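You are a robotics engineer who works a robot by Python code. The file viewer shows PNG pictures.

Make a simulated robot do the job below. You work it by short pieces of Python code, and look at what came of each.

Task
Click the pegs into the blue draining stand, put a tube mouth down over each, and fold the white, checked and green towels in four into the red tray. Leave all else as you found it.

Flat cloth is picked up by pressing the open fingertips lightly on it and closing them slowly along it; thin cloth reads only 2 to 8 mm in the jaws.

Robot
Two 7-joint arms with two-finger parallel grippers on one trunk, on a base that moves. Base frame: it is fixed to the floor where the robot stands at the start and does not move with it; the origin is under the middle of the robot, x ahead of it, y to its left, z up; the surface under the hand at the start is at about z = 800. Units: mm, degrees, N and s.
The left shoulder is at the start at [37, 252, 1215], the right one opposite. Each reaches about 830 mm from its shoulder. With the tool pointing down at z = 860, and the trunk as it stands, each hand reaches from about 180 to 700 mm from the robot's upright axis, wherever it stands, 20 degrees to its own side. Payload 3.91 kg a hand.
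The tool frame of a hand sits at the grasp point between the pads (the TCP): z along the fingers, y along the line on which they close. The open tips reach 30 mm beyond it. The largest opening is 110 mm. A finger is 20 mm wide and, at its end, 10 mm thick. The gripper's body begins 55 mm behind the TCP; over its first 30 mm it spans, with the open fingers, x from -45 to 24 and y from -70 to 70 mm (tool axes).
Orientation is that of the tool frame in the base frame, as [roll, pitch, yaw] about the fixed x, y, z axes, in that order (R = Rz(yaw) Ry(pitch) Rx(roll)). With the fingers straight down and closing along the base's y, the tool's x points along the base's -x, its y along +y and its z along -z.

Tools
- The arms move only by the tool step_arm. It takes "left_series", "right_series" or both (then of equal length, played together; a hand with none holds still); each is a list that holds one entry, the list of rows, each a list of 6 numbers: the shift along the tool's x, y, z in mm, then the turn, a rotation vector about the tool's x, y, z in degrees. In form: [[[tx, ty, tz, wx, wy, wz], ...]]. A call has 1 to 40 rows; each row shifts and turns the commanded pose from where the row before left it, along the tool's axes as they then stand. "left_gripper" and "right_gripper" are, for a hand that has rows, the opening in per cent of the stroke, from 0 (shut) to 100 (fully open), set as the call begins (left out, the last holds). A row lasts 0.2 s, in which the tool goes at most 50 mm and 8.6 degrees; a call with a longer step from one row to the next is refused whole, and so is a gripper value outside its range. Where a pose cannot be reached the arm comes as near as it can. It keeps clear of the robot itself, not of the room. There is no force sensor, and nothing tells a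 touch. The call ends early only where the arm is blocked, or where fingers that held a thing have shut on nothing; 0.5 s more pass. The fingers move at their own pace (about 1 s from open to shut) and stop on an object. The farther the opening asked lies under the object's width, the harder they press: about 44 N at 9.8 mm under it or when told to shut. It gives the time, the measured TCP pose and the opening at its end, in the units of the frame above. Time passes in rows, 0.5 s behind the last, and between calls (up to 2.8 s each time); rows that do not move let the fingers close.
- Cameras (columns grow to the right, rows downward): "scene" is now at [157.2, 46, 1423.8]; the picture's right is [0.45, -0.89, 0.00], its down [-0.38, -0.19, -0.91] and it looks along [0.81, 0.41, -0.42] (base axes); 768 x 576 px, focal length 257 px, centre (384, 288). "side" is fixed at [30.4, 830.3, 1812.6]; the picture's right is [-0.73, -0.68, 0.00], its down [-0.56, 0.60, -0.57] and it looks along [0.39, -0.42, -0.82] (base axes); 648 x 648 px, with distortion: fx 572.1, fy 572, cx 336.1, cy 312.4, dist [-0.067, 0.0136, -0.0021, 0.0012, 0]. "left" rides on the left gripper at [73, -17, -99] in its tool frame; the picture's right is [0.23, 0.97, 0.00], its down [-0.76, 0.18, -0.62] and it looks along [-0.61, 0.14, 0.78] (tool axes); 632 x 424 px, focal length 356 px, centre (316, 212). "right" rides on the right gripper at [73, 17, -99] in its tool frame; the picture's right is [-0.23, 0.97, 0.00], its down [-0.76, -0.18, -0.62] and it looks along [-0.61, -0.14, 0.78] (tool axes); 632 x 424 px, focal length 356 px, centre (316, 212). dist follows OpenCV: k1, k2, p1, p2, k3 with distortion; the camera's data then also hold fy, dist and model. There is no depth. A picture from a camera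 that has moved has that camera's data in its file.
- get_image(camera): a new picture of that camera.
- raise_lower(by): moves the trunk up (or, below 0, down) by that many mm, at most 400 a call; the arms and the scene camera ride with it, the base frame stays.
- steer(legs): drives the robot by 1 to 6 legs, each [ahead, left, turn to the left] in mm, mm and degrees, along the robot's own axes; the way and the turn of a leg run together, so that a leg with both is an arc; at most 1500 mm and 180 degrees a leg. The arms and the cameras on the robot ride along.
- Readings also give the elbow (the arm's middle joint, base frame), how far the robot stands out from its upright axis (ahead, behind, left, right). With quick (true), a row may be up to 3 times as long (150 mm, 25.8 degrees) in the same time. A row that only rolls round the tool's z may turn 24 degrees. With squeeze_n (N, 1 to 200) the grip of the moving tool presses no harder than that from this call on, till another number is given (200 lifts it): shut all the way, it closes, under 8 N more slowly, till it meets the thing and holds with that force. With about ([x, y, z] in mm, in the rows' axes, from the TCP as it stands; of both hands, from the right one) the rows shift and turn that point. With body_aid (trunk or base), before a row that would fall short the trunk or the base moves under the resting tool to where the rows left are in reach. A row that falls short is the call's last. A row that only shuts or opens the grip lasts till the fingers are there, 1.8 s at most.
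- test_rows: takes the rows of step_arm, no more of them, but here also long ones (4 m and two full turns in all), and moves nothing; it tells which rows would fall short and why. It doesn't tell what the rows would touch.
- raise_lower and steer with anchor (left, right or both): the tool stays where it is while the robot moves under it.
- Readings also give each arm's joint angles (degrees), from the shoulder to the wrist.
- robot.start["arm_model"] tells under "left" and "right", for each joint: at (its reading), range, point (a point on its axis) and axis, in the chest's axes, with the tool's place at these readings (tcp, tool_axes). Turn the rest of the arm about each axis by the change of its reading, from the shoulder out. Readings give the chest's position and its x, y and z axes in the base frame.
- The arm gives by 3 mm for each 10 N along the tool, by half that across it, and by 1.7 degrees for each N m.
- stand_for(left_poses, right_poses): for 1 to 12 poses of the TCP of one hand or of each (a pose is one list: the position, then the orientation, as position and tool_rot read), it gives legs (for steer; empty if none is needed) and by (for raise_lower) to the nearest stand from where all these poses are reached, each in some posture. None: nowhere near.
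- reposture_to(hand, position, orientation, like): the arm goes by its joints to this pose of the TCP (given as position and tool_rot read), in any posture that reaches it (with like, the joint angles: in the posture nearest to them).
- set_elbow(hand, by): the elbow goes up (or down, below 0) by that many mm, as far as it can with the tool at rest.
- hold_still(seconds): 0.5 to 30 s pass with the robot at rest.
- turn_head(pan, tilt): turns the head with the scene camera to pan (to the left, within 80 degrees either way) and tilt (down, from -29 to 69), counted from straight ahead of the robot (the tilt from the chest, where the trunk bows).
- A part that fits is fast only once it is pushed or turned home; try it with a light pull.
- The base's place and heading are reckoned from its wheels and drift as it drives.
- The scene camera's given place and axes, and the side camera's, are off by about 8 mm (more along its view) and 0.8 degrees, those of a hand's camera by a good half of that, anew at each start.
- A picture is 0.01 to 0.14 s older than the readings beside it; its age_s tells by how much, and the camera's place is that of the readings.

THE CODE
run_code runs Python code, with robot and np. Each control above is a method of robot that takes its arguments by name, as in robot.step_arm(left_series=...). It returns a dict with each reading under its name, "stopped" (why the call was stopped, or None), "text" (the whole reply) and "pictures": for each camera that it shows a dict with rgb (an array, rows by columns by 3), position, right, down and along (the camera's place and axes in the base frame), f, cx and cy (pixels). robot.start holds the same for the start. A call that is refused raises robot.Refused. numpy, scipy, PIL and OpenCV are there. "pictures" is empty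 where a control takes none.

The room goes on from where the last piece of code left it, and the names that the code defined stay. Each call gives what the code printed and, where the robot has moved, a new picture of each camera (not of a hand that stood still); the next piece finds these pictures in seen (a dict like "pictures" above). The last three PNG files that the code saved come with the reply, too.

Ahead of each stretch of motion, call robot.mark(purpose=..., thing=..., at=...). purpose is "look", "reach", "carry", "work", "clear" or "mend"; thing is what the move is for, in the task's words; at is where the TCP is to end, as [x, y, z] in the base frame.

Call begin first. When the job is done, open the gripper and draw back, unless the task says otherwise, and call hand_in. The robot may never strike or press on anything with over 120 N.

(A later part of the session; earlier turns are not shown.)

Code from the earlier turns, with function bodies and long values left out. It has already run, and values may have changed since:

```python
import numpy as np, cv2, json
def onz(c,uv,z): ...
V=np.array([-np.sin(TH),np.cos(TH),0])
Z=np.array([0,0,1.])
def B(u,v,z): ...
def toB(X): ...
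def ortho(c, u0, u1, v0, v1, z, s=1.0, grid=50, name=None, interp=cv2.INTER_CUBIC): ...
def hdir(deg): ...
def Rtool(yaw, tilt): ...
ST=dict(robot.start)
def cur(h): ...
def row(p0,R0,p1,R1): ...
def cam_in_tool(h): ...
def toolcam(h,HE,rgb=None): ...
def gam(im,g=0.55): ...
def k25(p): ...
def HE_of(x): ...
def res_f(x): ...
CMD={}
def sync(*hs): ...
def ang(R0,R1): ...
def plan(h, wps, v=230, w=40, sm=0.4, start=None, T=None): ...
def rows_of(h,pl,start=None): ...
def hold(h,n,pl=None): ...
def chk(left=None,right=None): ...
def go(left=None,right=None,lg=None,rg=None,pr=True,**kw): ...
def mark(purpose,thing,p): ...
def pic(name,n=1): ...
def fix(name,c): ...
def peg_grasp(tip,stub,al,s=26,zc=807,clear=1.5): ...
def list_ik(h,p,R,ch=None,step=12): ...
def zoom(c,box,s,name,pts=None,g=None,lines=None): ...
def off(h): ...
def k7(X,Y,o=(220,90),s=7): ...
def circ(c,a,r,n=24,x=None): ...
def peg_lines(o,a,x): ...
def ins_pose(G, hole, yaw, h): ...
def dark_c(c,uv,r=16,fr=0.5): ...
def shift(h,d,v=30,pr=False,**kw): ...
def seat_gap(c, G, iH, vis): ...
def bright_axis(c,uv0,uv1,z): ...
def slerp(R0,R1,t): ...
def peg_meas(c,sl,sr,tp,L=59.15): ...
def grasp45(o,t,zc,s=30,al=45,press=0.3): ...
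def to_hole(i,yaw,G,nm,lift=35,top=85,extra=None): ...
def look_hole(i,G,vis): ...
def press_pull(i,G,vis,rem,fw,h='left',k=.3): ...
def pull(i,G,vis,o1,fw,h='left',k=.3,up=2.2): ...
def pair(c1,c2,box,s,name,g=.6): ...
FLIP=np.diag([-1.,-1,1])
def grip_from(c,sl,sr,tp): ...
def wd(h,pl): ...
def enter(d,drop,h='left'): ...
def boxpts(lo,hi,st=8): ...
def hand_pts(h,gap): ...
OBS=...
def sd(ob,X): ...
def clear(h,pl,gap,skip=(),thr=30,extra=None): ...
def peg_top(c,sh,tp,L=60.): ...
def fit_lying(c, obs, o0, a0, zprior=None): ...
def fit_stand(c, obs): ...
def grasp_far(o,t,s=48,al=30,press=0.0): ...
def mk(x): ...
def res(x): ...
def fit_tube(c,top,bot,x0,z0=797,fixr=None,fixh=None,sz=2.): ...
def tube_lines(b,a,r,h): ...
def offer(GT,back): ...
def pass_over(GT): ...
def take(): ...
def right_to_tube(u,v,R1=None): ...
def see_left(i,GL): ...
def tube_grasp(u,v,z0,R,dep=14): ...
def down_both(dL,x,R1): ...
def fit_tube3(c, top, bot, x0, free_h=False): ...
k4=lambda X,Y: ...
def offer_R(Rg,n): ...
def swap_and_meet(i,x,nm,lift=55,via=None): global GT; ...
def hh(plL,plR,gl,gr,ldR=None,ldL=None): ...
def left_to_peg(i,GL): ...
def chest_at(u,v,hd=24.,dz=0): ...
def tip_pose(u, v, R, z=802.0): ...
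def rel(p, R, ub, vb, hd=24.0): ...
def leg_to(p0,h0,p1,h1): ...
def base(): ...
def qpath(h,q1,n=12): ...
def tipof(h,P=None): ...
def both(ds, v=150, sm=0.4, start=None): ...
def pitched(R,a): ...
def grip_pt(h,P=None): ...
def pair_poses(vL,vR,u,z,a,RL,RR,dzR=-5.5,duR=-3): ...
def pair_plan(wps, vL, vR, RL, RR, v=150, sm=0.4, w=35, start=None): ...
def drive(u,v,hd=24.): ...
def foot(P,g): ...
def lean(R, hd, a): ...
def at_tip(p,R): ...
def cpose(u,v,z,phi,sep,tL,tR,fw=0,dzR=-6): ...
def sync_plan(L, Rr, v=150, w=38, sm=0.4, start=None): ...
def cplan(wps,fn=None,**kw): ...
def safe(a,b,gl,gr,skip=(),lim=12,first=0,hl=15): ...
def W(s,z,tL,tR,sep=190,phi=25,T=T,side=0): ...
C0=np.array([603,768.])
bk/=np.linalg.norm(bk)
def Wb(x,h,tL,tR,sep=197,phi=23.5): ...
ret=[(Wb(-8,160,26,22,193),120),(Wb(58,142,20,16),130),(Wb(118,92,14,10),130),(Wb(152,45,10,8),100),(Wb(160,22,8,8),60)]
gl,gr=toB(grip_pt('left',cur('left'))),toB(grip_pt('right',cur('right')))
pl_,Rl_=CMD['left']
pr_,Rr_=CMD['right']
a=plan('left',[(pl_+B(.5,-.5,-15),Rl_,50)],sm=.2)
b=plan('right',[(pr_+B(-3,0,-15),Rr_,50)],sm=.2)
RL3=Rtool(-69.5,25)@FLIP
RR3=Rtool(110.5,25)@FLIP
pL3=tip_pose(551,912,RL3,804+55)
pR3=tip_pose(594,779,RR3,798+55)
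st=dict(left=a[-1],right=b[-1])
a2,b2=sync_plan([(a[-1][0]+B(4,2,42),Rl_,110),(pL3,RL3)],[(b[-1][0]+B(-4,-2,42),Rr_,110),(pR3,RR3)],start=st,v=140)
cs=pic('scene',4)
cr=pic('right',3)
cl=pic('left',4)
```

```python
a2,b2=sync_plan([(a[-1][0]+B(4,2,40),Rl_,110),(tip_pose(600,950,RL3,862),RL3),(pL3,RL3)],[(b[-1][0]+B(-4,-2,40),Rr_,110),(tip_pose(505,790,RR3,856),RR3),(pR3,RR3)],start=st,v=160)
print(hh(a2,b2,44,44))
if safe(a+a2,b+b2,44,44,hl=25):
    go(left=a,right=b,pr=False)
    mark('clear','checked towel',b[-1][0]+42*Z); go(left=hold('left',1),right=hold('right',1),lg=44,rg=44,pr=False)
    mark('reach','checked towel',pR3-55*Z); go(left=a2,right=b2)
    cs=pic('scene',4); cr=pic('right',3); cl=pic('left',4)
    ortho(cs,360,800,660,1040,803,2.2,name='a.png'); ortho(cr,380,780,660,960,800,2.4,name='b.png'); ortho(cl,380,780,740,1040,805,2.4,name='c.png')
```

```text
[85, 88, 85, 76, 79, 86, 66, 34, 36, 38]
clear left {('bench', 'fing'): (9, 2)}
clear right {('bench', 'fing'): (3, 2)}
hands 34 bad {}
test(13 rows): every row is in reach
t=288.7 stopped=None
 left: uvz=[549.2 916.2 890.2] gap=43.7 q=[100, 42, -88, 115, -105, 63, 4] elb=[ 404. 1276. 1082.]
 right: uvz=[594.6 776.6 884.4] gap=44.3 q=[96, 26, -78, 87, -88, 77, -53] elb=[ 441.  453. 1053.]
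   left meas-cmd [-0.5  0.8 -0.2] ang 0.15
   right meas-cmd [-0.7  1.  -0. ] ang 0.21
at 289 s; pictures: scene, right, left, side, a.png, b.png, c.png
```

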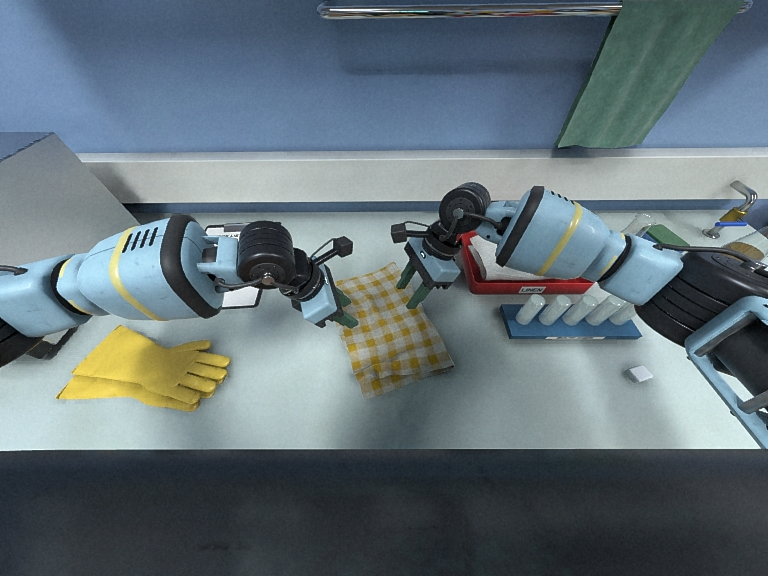

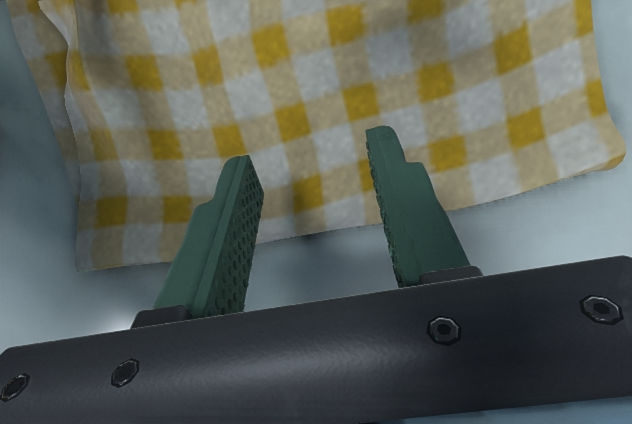

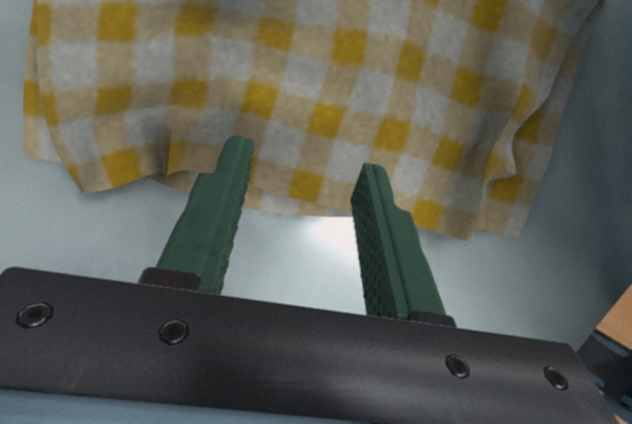

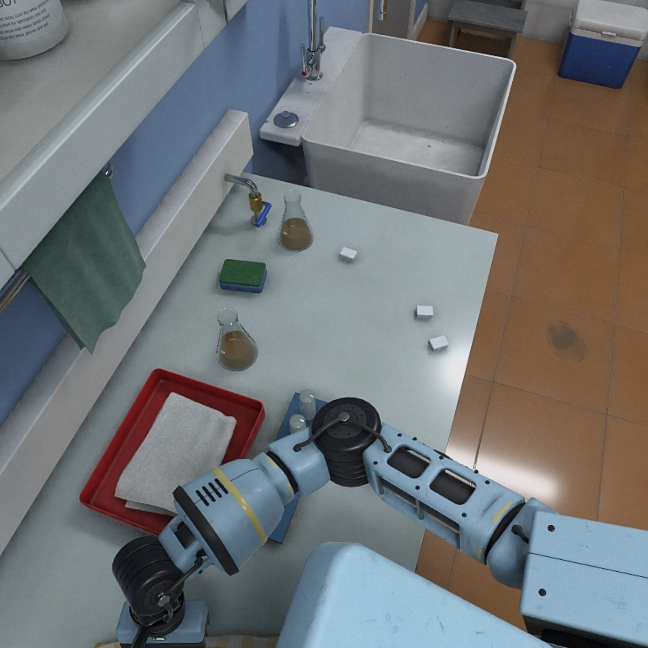

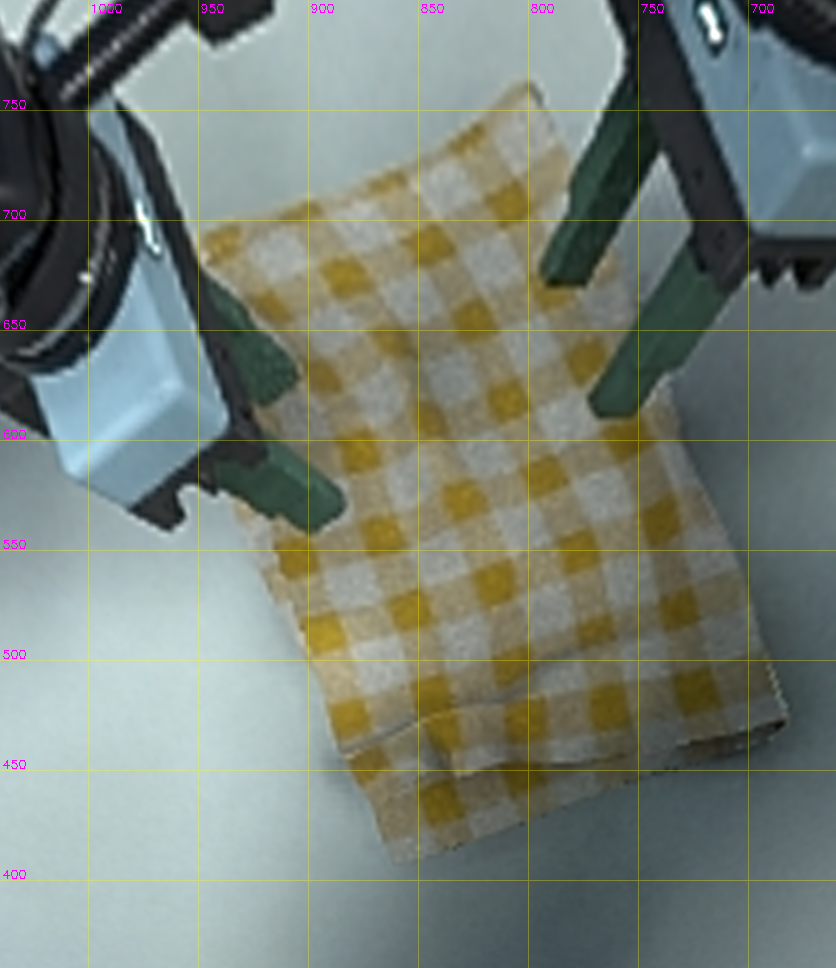

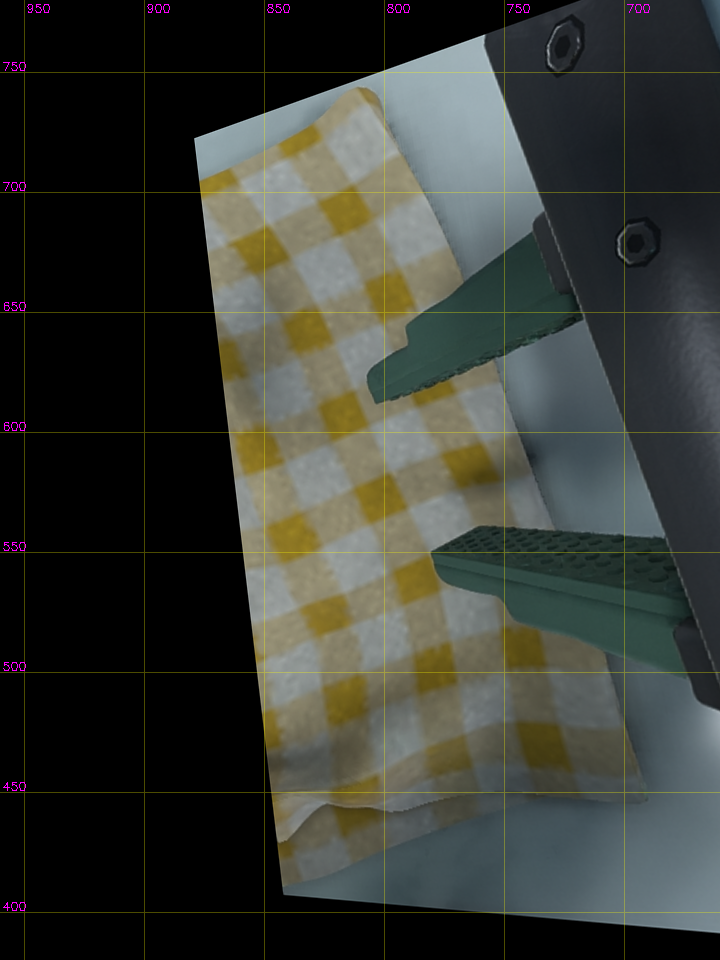

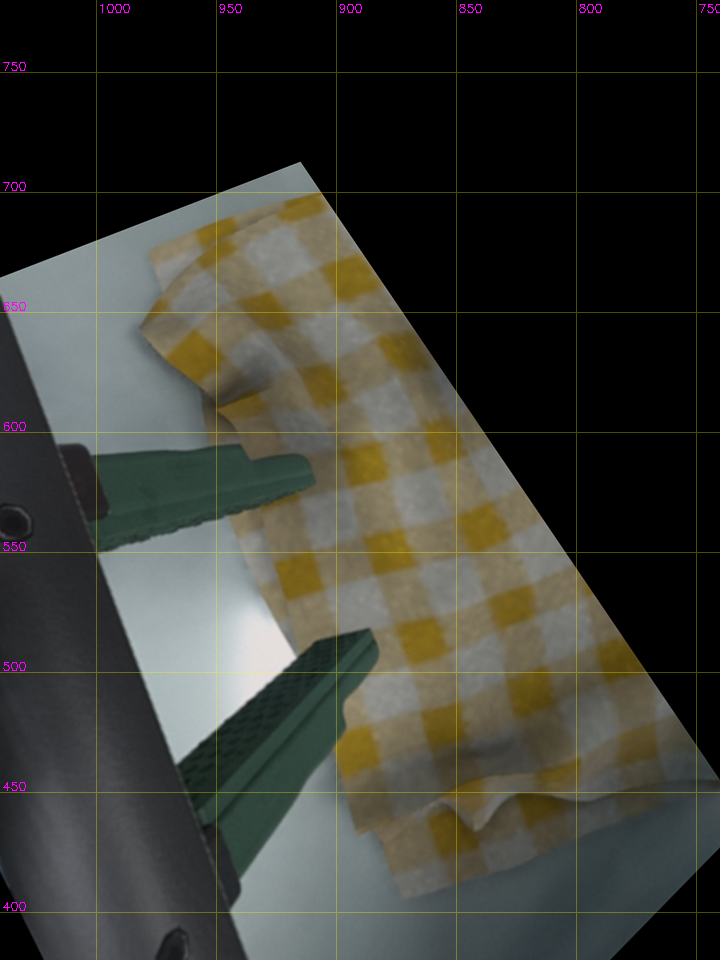

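```python
RL3=Rtool(-73,25)@FLIP; RR3=Rtool(107,25)@FLIP
pL=tip_pose(553,907,RL3,802.8); pR=tip_pose(592.5,770,RR3,797)
a=plan('left',[(pL+9*Z,RL3,100),(pL,RL3,25)],sm=.2); b=plan('right',[(pR+9*Z,RR3,100),(pR,RR3,25)],sm=.2)
oL,oR=off('left'),off('right'); mark('reach','checked towel',pR)
if safe(a,b,50,50,hl=25):
    go(left=a,right=b,lg=50,rg=50,pr=False); gl,gr=toB(off('left')-oL),toB(off('right')-oR); print('L',tipof('left'),gl,'R',tipof('right'),gr)
    if 1.2<gl[2]<5 and 1.2<gr[2]<5:
        mark('work','checked towel',pR); go(left=hold('left',1),right=hold('right',1),lg=0,rg=0,squeeze_n=30,pr=False); print(ST['left_finger_gap'],ST['right_finger_gap'])
cs=pic('scene',4); ortho(cs,360,800,660,1040,803,2.2,name='a.png'); pass
```

```text
clear left {('bench', 'fing'): (2, 5)}
clear right {('bench', 'fing'): (-4, 5)}
hands 39 bad {}
test(6 rows): every row is in reach
L [553.  907.2 804.7] [ 0.5 -0.5  2.1] R [592.4 770.9 799.1] [ 0.6 -0.1  2.1]
3.4 3.1
at 293 s; pictures: scene, right, left, side, a.png
```

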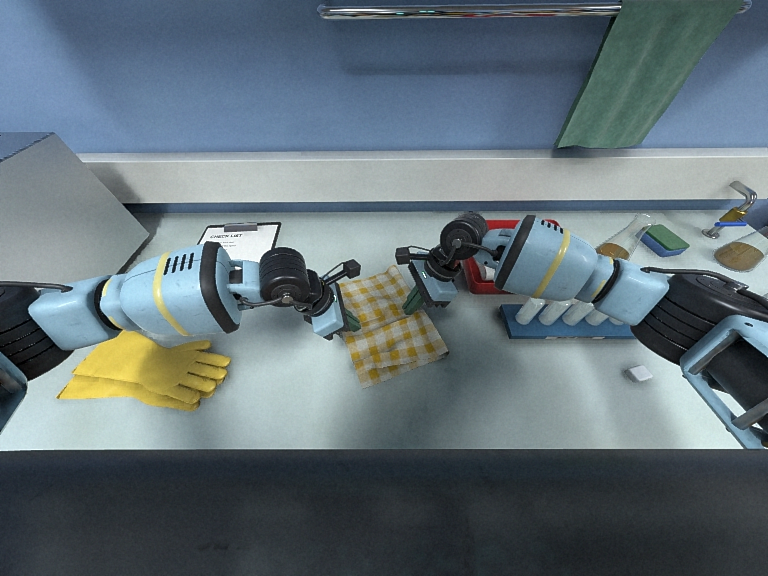

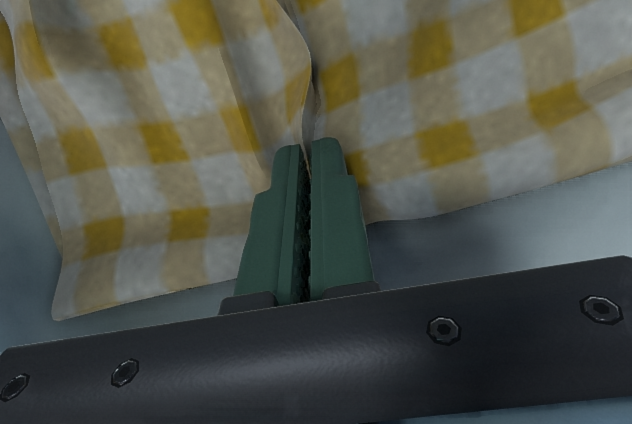

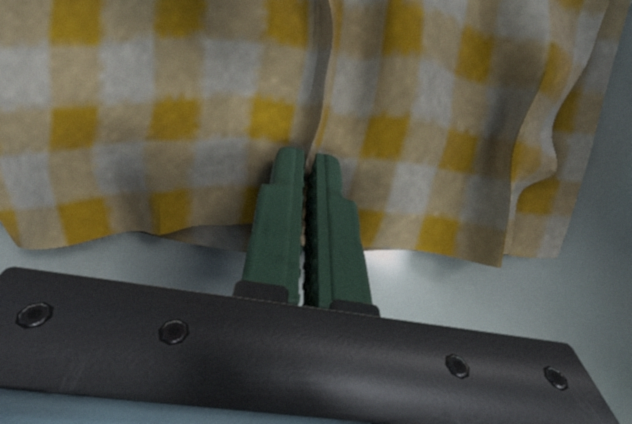

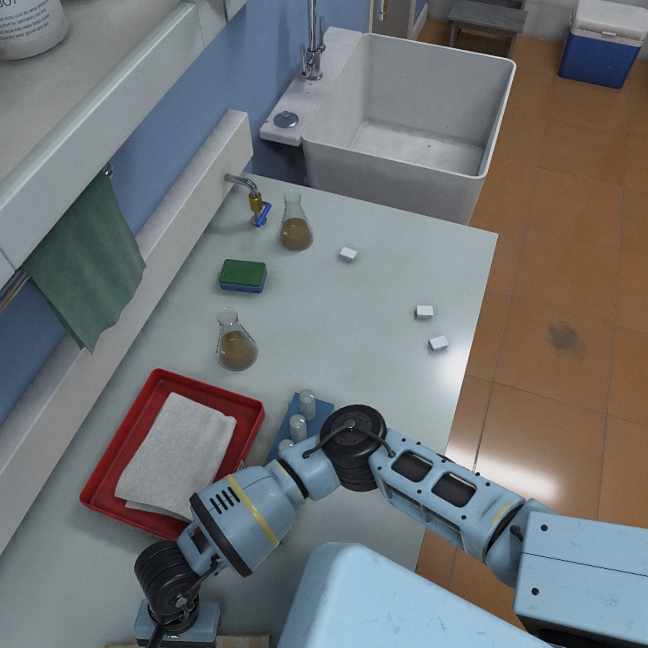

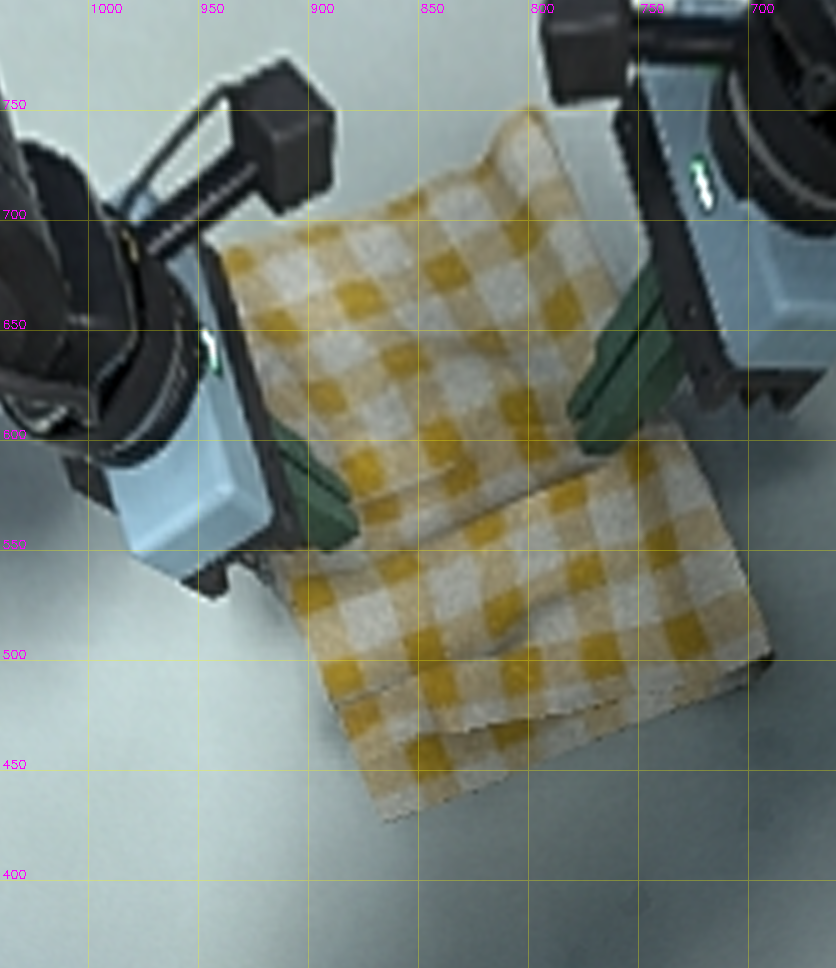

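```python
def f2(u,v,z,phi,sep,pitch,sl=25,dzR=-5.8):
    c=B(u,v,z); e=hdir(phi)*sep/2
    RL=lean(Rtool(phi-180,sl)@FLIP,phi-90,pitch); RR=lean(Rtool(phi,sl)@FLIP,phi-90,pitch)
    return (at_tip(c+e,RL),RL),(at_tip(c-e+dzR*Z,RR),RR)
gl,gr=toB(grip_pt('left')),toB(grip_pt('right')); c_=(gl+gr)/2; SEP=np.linalg.norm((gl-gr)[:2]); PH=np.degrees(np.arctan2(gl[1]-gr[1],gl[0]-gr[0])); print(c_,SEP,PH)
a,b=cplan([((c_[0],c_[1],835,PH,SEP,0),70),((c_[0]+5,c_[1],935,PH-2,SEP+1,4),140),((700,822,1030,90,SEP+1,20),150)],fn=f2)
mark('carry','checked towel',b[-1][0])
if safe(a,b,3,3,hl=25): go(left=a,right=b)
cs=pic('scene',2); zoom(cs,(320,160,465,290),6,'a.png'); pass
```

```text
[572.7 838.5 804.1] 124.45718043774032 105.94990036332561
clear left {('bench', 'fing'): (5, 0)}
clear right {('bench', 'fing'): (0, 0)}
hands 41 bad {}
test(14 rows): every row is in reach
t=295.7 stopped=None
 left: uvz=[ 690.   897.1 1055.4] gap=3.4 q=[115, 30, -79, 89, -92, 70, -36] elb=[ 447. 1218. 1157.]
 right: uvz=[ 690.   748.7 1049.3] gap=2.5 q=[110, 30, -72, 89, -98, 74, -36] elb=[ 449.  432. 1131.]
   left meas-cmd [-0.7 -0.3 -0.1] ang 0.34
   right meas-cmd [-0.7  2.1 -0.4] ang 0.29
at 296 s; pictures: scene, right, left, side, a.png
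```

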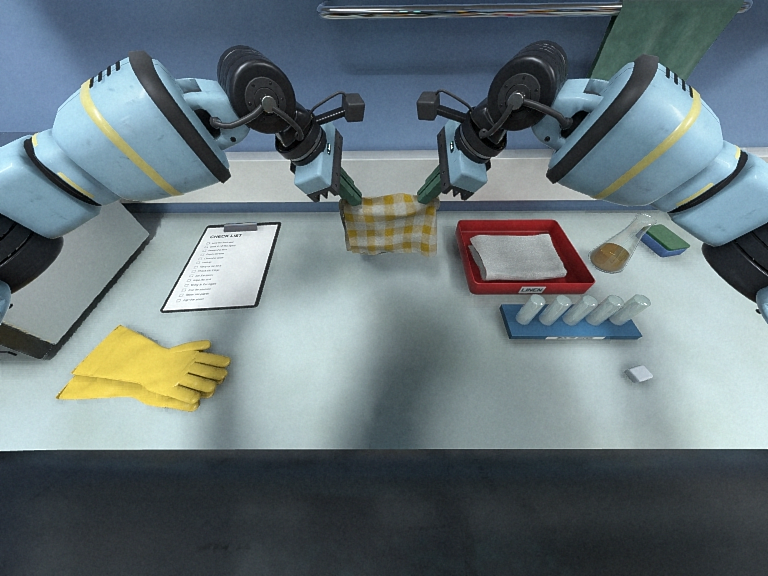

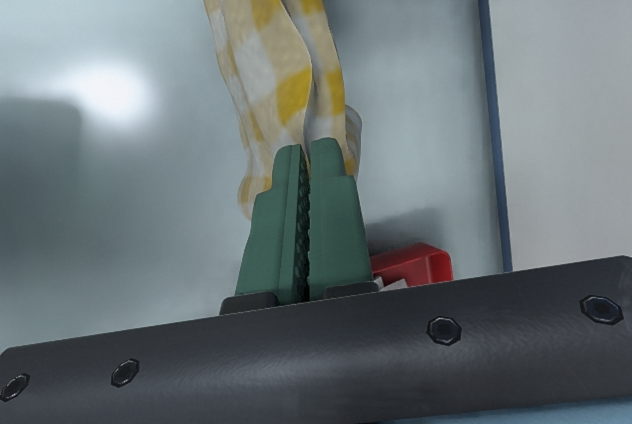

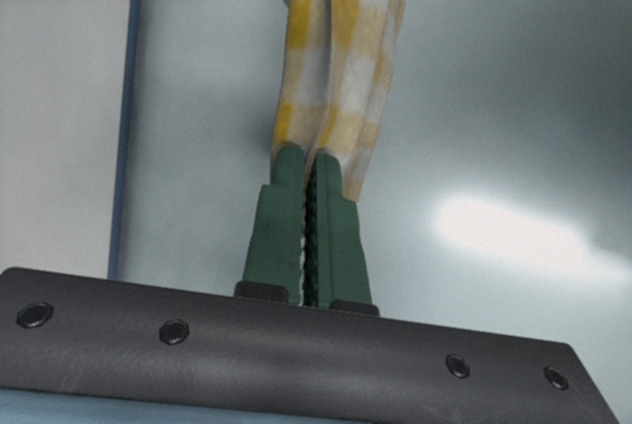

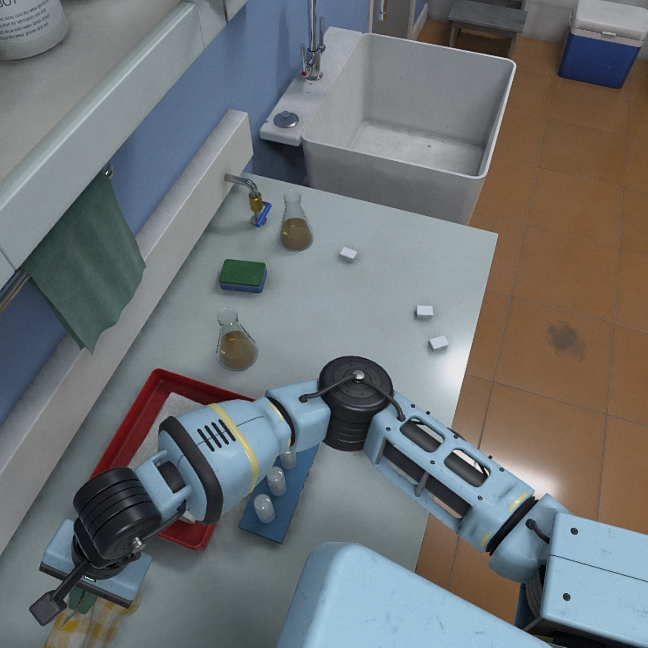

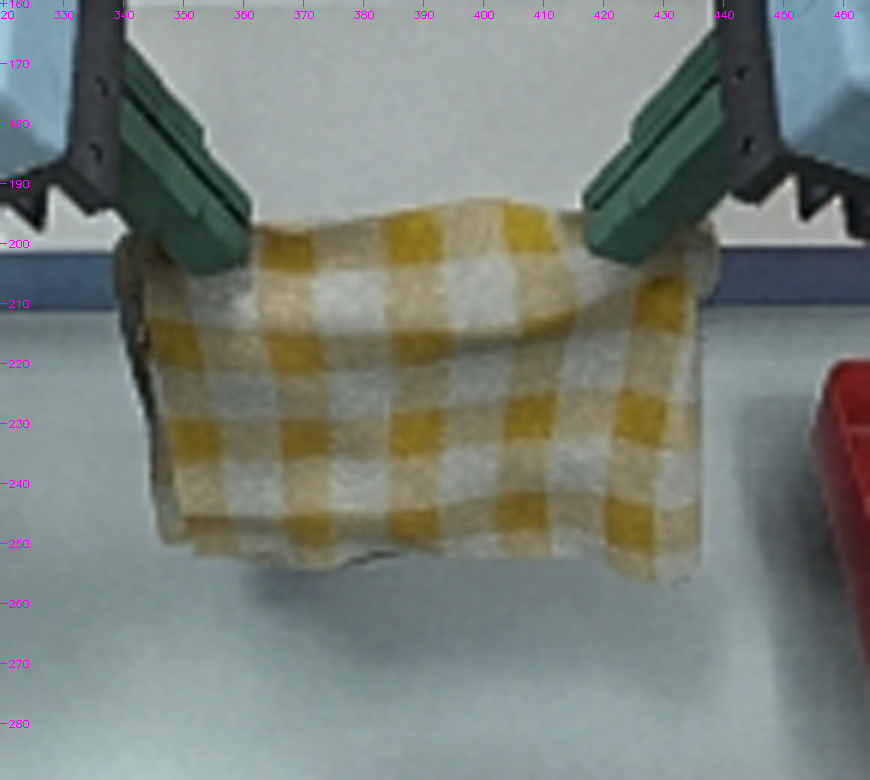

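```python
mark('carry','checked towel',CMD['right'][0]-332*V)
drive(88,488)
cr=pic('right',2); cl=pic('left',3); cd=pic('side',2); cs=pic('scene',2)
ortho(cr,620,900,320,660,837,2,name='a.png'); ortho(cl,620,900,320,660,842,2,name='b.png'); zoom(cd,(120,340,280,500),5.5,'c.png')
print(toB(grip_pt('left')),toB(grip_pt('right')))
```

```text
None [ 84.6 498.5   0. ] 24.1
t=299.8 stopped=None
 left: uvz=[ 689.3  571.7 1054.8] gap=3.4 q=[115, 30, -79, 89, -93, 70, -36] elb=[ 446.  893. 1157.]
 right: uvz=[ 689.8  422.6 1048.9] gap=2.5 q=[110, 30, -72, 89, -98, 74, -36] elb=[ 449.  106. 1131.]
[ 698.6  558.9 1029.3] [ 699.1  435.4 1023.4]
at 301 s; pictures: scene, right, left, side, a.png, b.png, c.png
```

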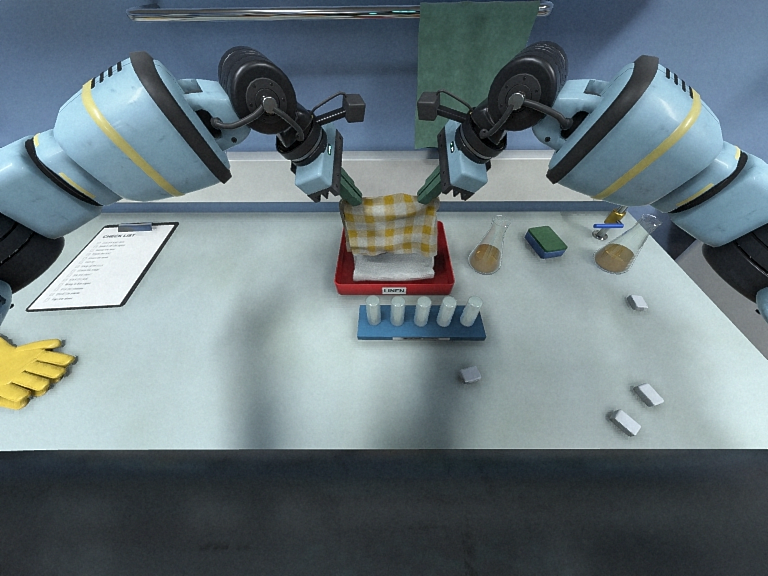

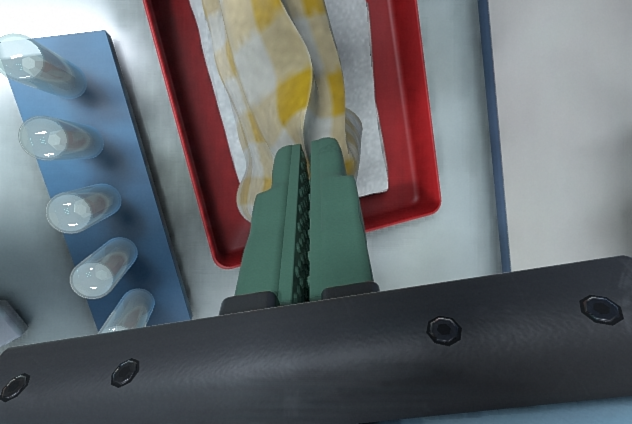

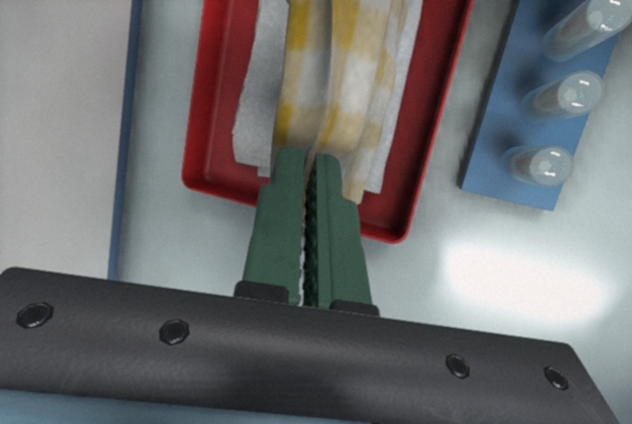

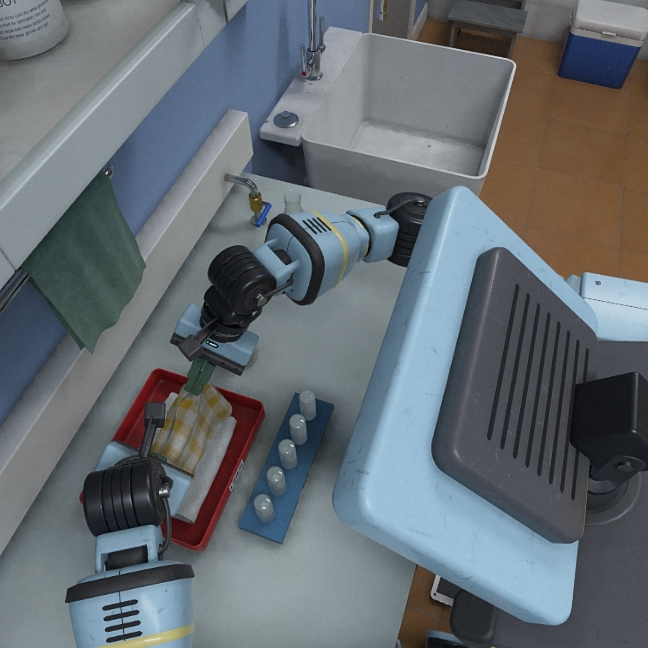

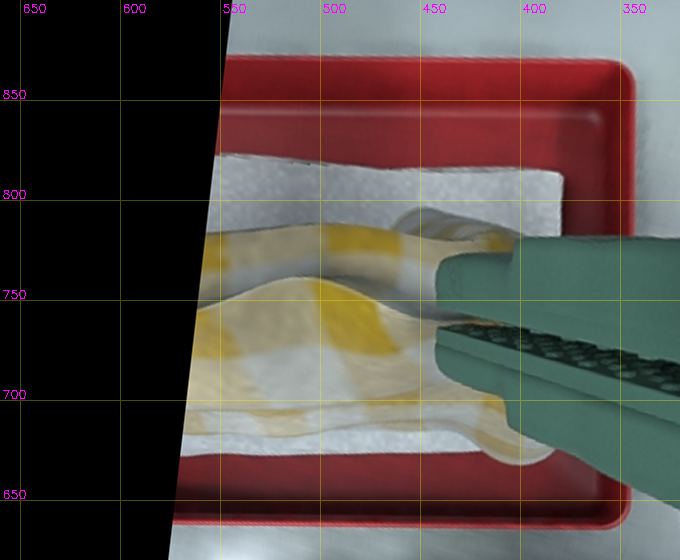

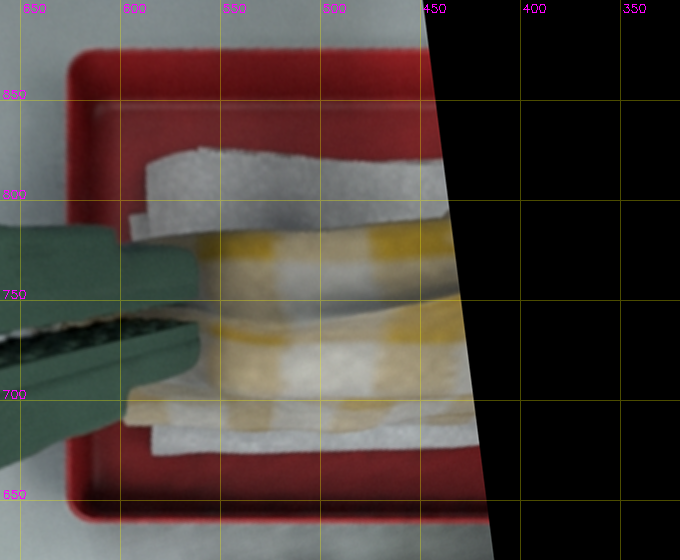

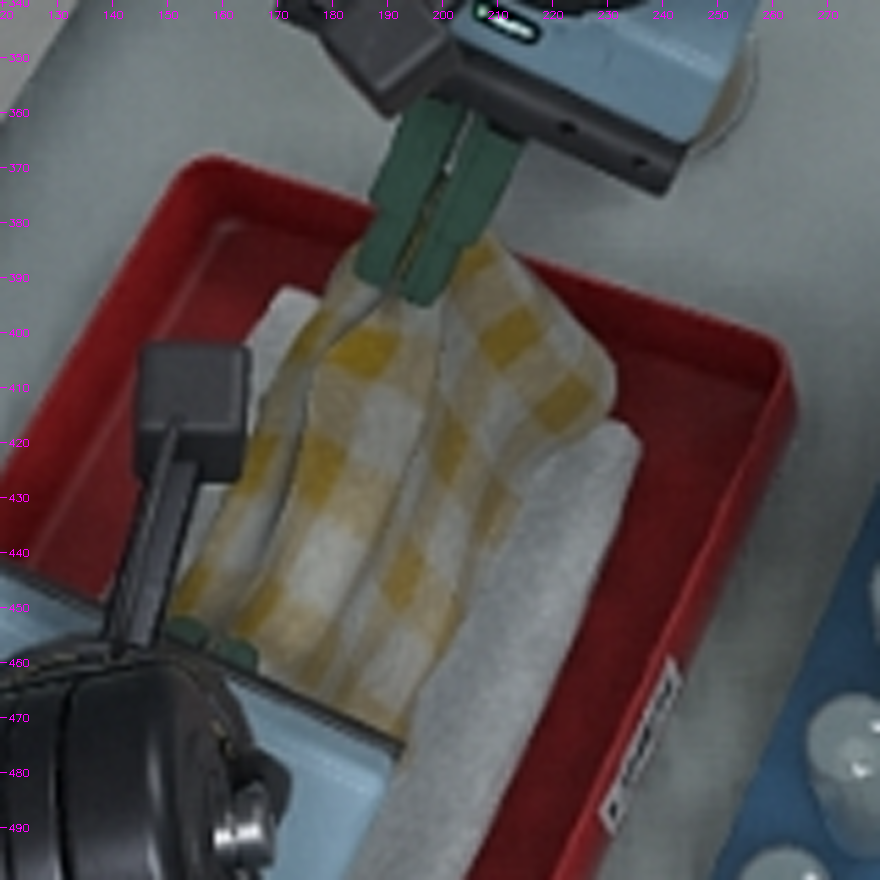

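```python
OBS['tray']=('box',(638,343,800),(874,626,842))
VC=484
a,b=cplan([((800,490,1012,90,SEP+1,50),150),((898,VC,998,90,SEP+1,70),110)],fn=f2)
if safe(a,b,3,3,lim=6): go(left=a,right=b)
cr=pic('right',1); cl=pic('left',2); cd=pic('side',1); cs=pic('scene',1)
zoom(cd,(30,330,230,530),4.5,'c.png',g=.8); zoom(cs,(320,140,465,280),6,'a.png'); pass
```

```text
clear left {('trunk', 'fing'): (20, 10)}
clear right {('green', 'fing'): (11, 10), ('green', 'body'): (13, 10), ('trunk', 'fing'): (20, 10)}
hands 41 bad {}
test(11 rows): every row is in reach
t=303.4 stopped=None
 left: uvz=[ 872.3  560.  1007.3] gap=3.4 q=[102, 18, -81, 61, -145, 22, -37] elb=[ 463.  823. 1082.]
 right: uvz=[ 872.1  410.  1001.5] gap=2.5 q=[98, 20, -73, 63, -143, 23, -46] elb=[ 456.  156. 1063.]
   left meas-cmd [-0.2  0.6  0. ] ang 0.06
   right meas-cmd [-0.4  1.5  0. ] ang 0.13
at 304 s; pictures: scene, right, left, side, c.png, a.png
```

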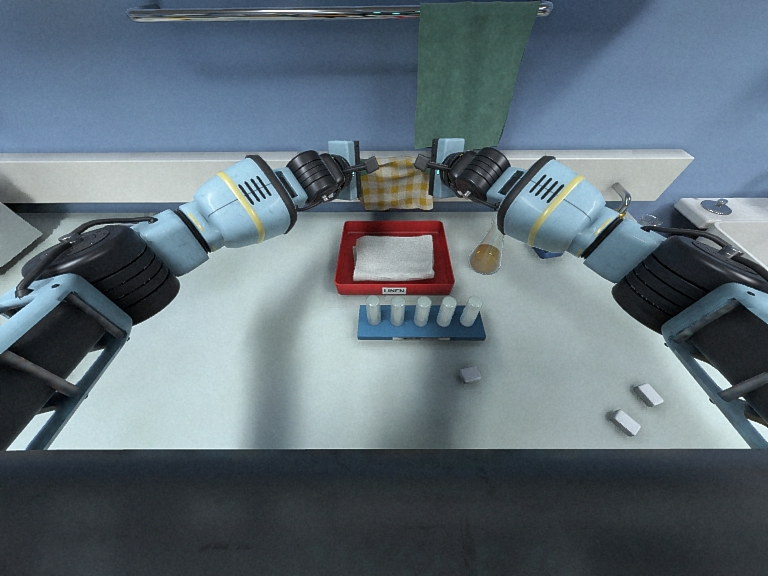

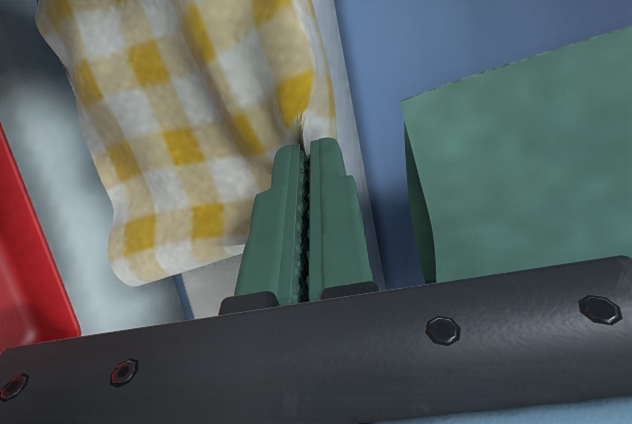

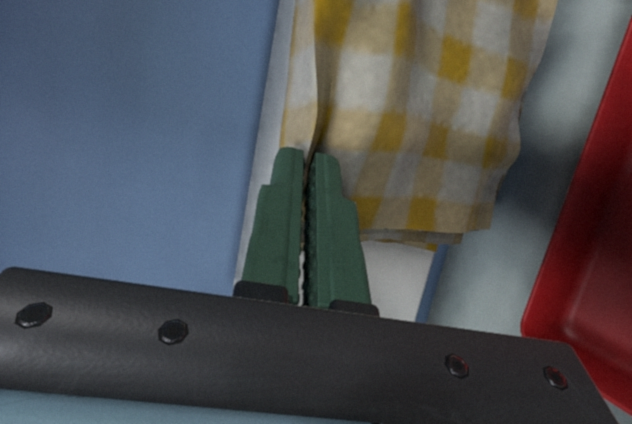

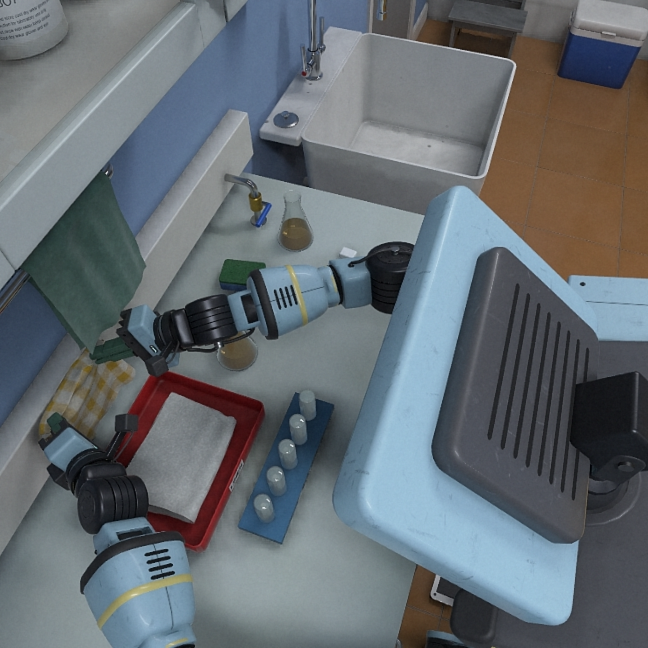

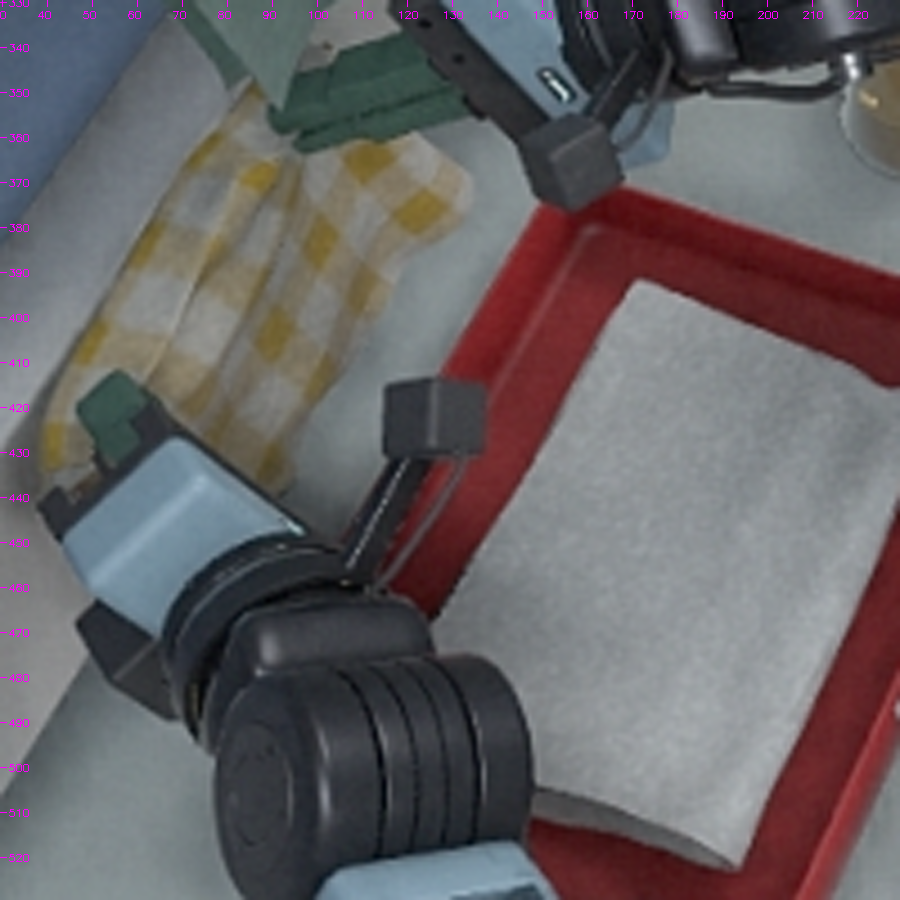

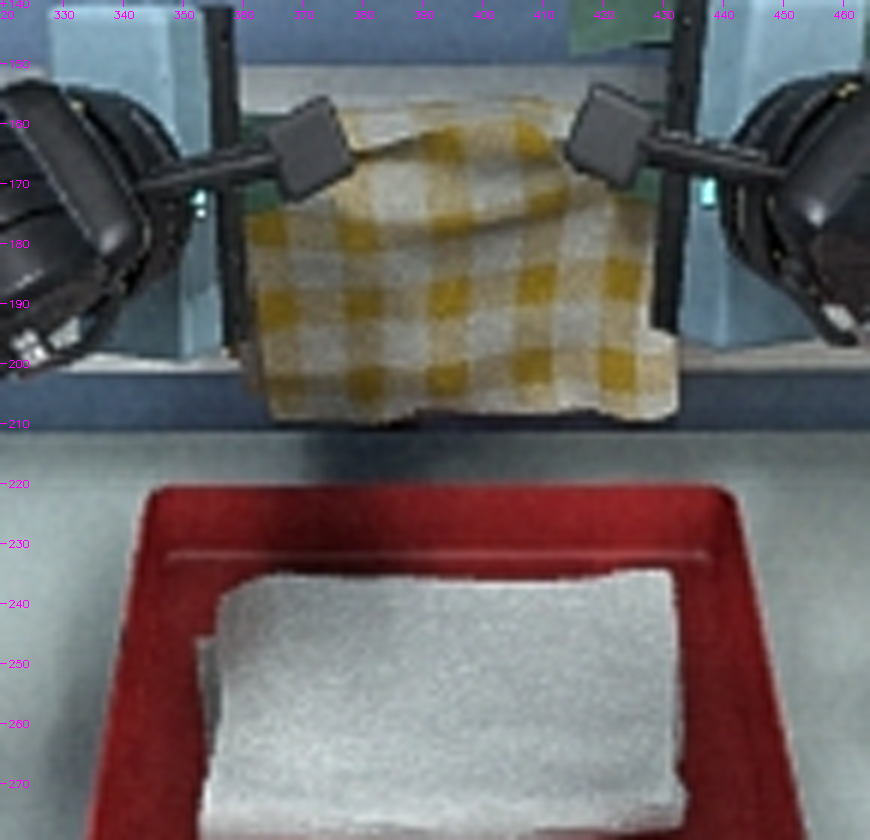

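```python
s=SEP+1
a,b=cplan([((902,VC,980,90,s,70),70),((901,VC,948,90,s,68),80),((855,VC,932,90,s,56),90),((792,VC,896,90,s,42),100),((732,VC,855,90,s,31),100),((710,VC,840,90,s,27),60)],fn=f2)
mark('carry','checked towel',b[-1][0])
if safe(a,b,3,3,lim=6,skip=('tray',)): go(left=a,right=b)
cl=pic('left',6); cr=pic('right',3); cd=pic('side',4)
ortho(cl,640,880,420,640,828,4,name='a.png',grid=20); ortho(cr,640,880,340,560,823,4,name='b.png',grid=20); zoom(cd,(100,375,250,520),6,'c.png'); pass
```

```text
clear left {('trunk', 'fing'): (16, 2)}
clear right {('trunk', 'fing'): (16, 2), ('green', 'fing'): (14, 0), ('green', 'body'): (9, 2), ('bench', 'fing'): (24, 16)}
hands 42 bad {}
test(17 rows): every row is in reach
t=307.7 stopped=None
 left: uvz=[698.  559.7 864.8] gap=3.1 q=[98, 29, -88, 87, -115, 48, -33] elb=[ 436.  884. 1064.]
 right: uvz=[697.5 409.5 858.8] gap=2.5 q=[92, 32, -81, 88, -117, 50, -38] elb=[ 422.   92. 1041.]
   left meas-cmd [0.3 0.3 0.6] ang 0.41
   right meas-cmd [-0.2  0.9  0.4] ang 0.49
at 308 s; pictures: scene, right, left, side, a.png, b.png, c.png
```

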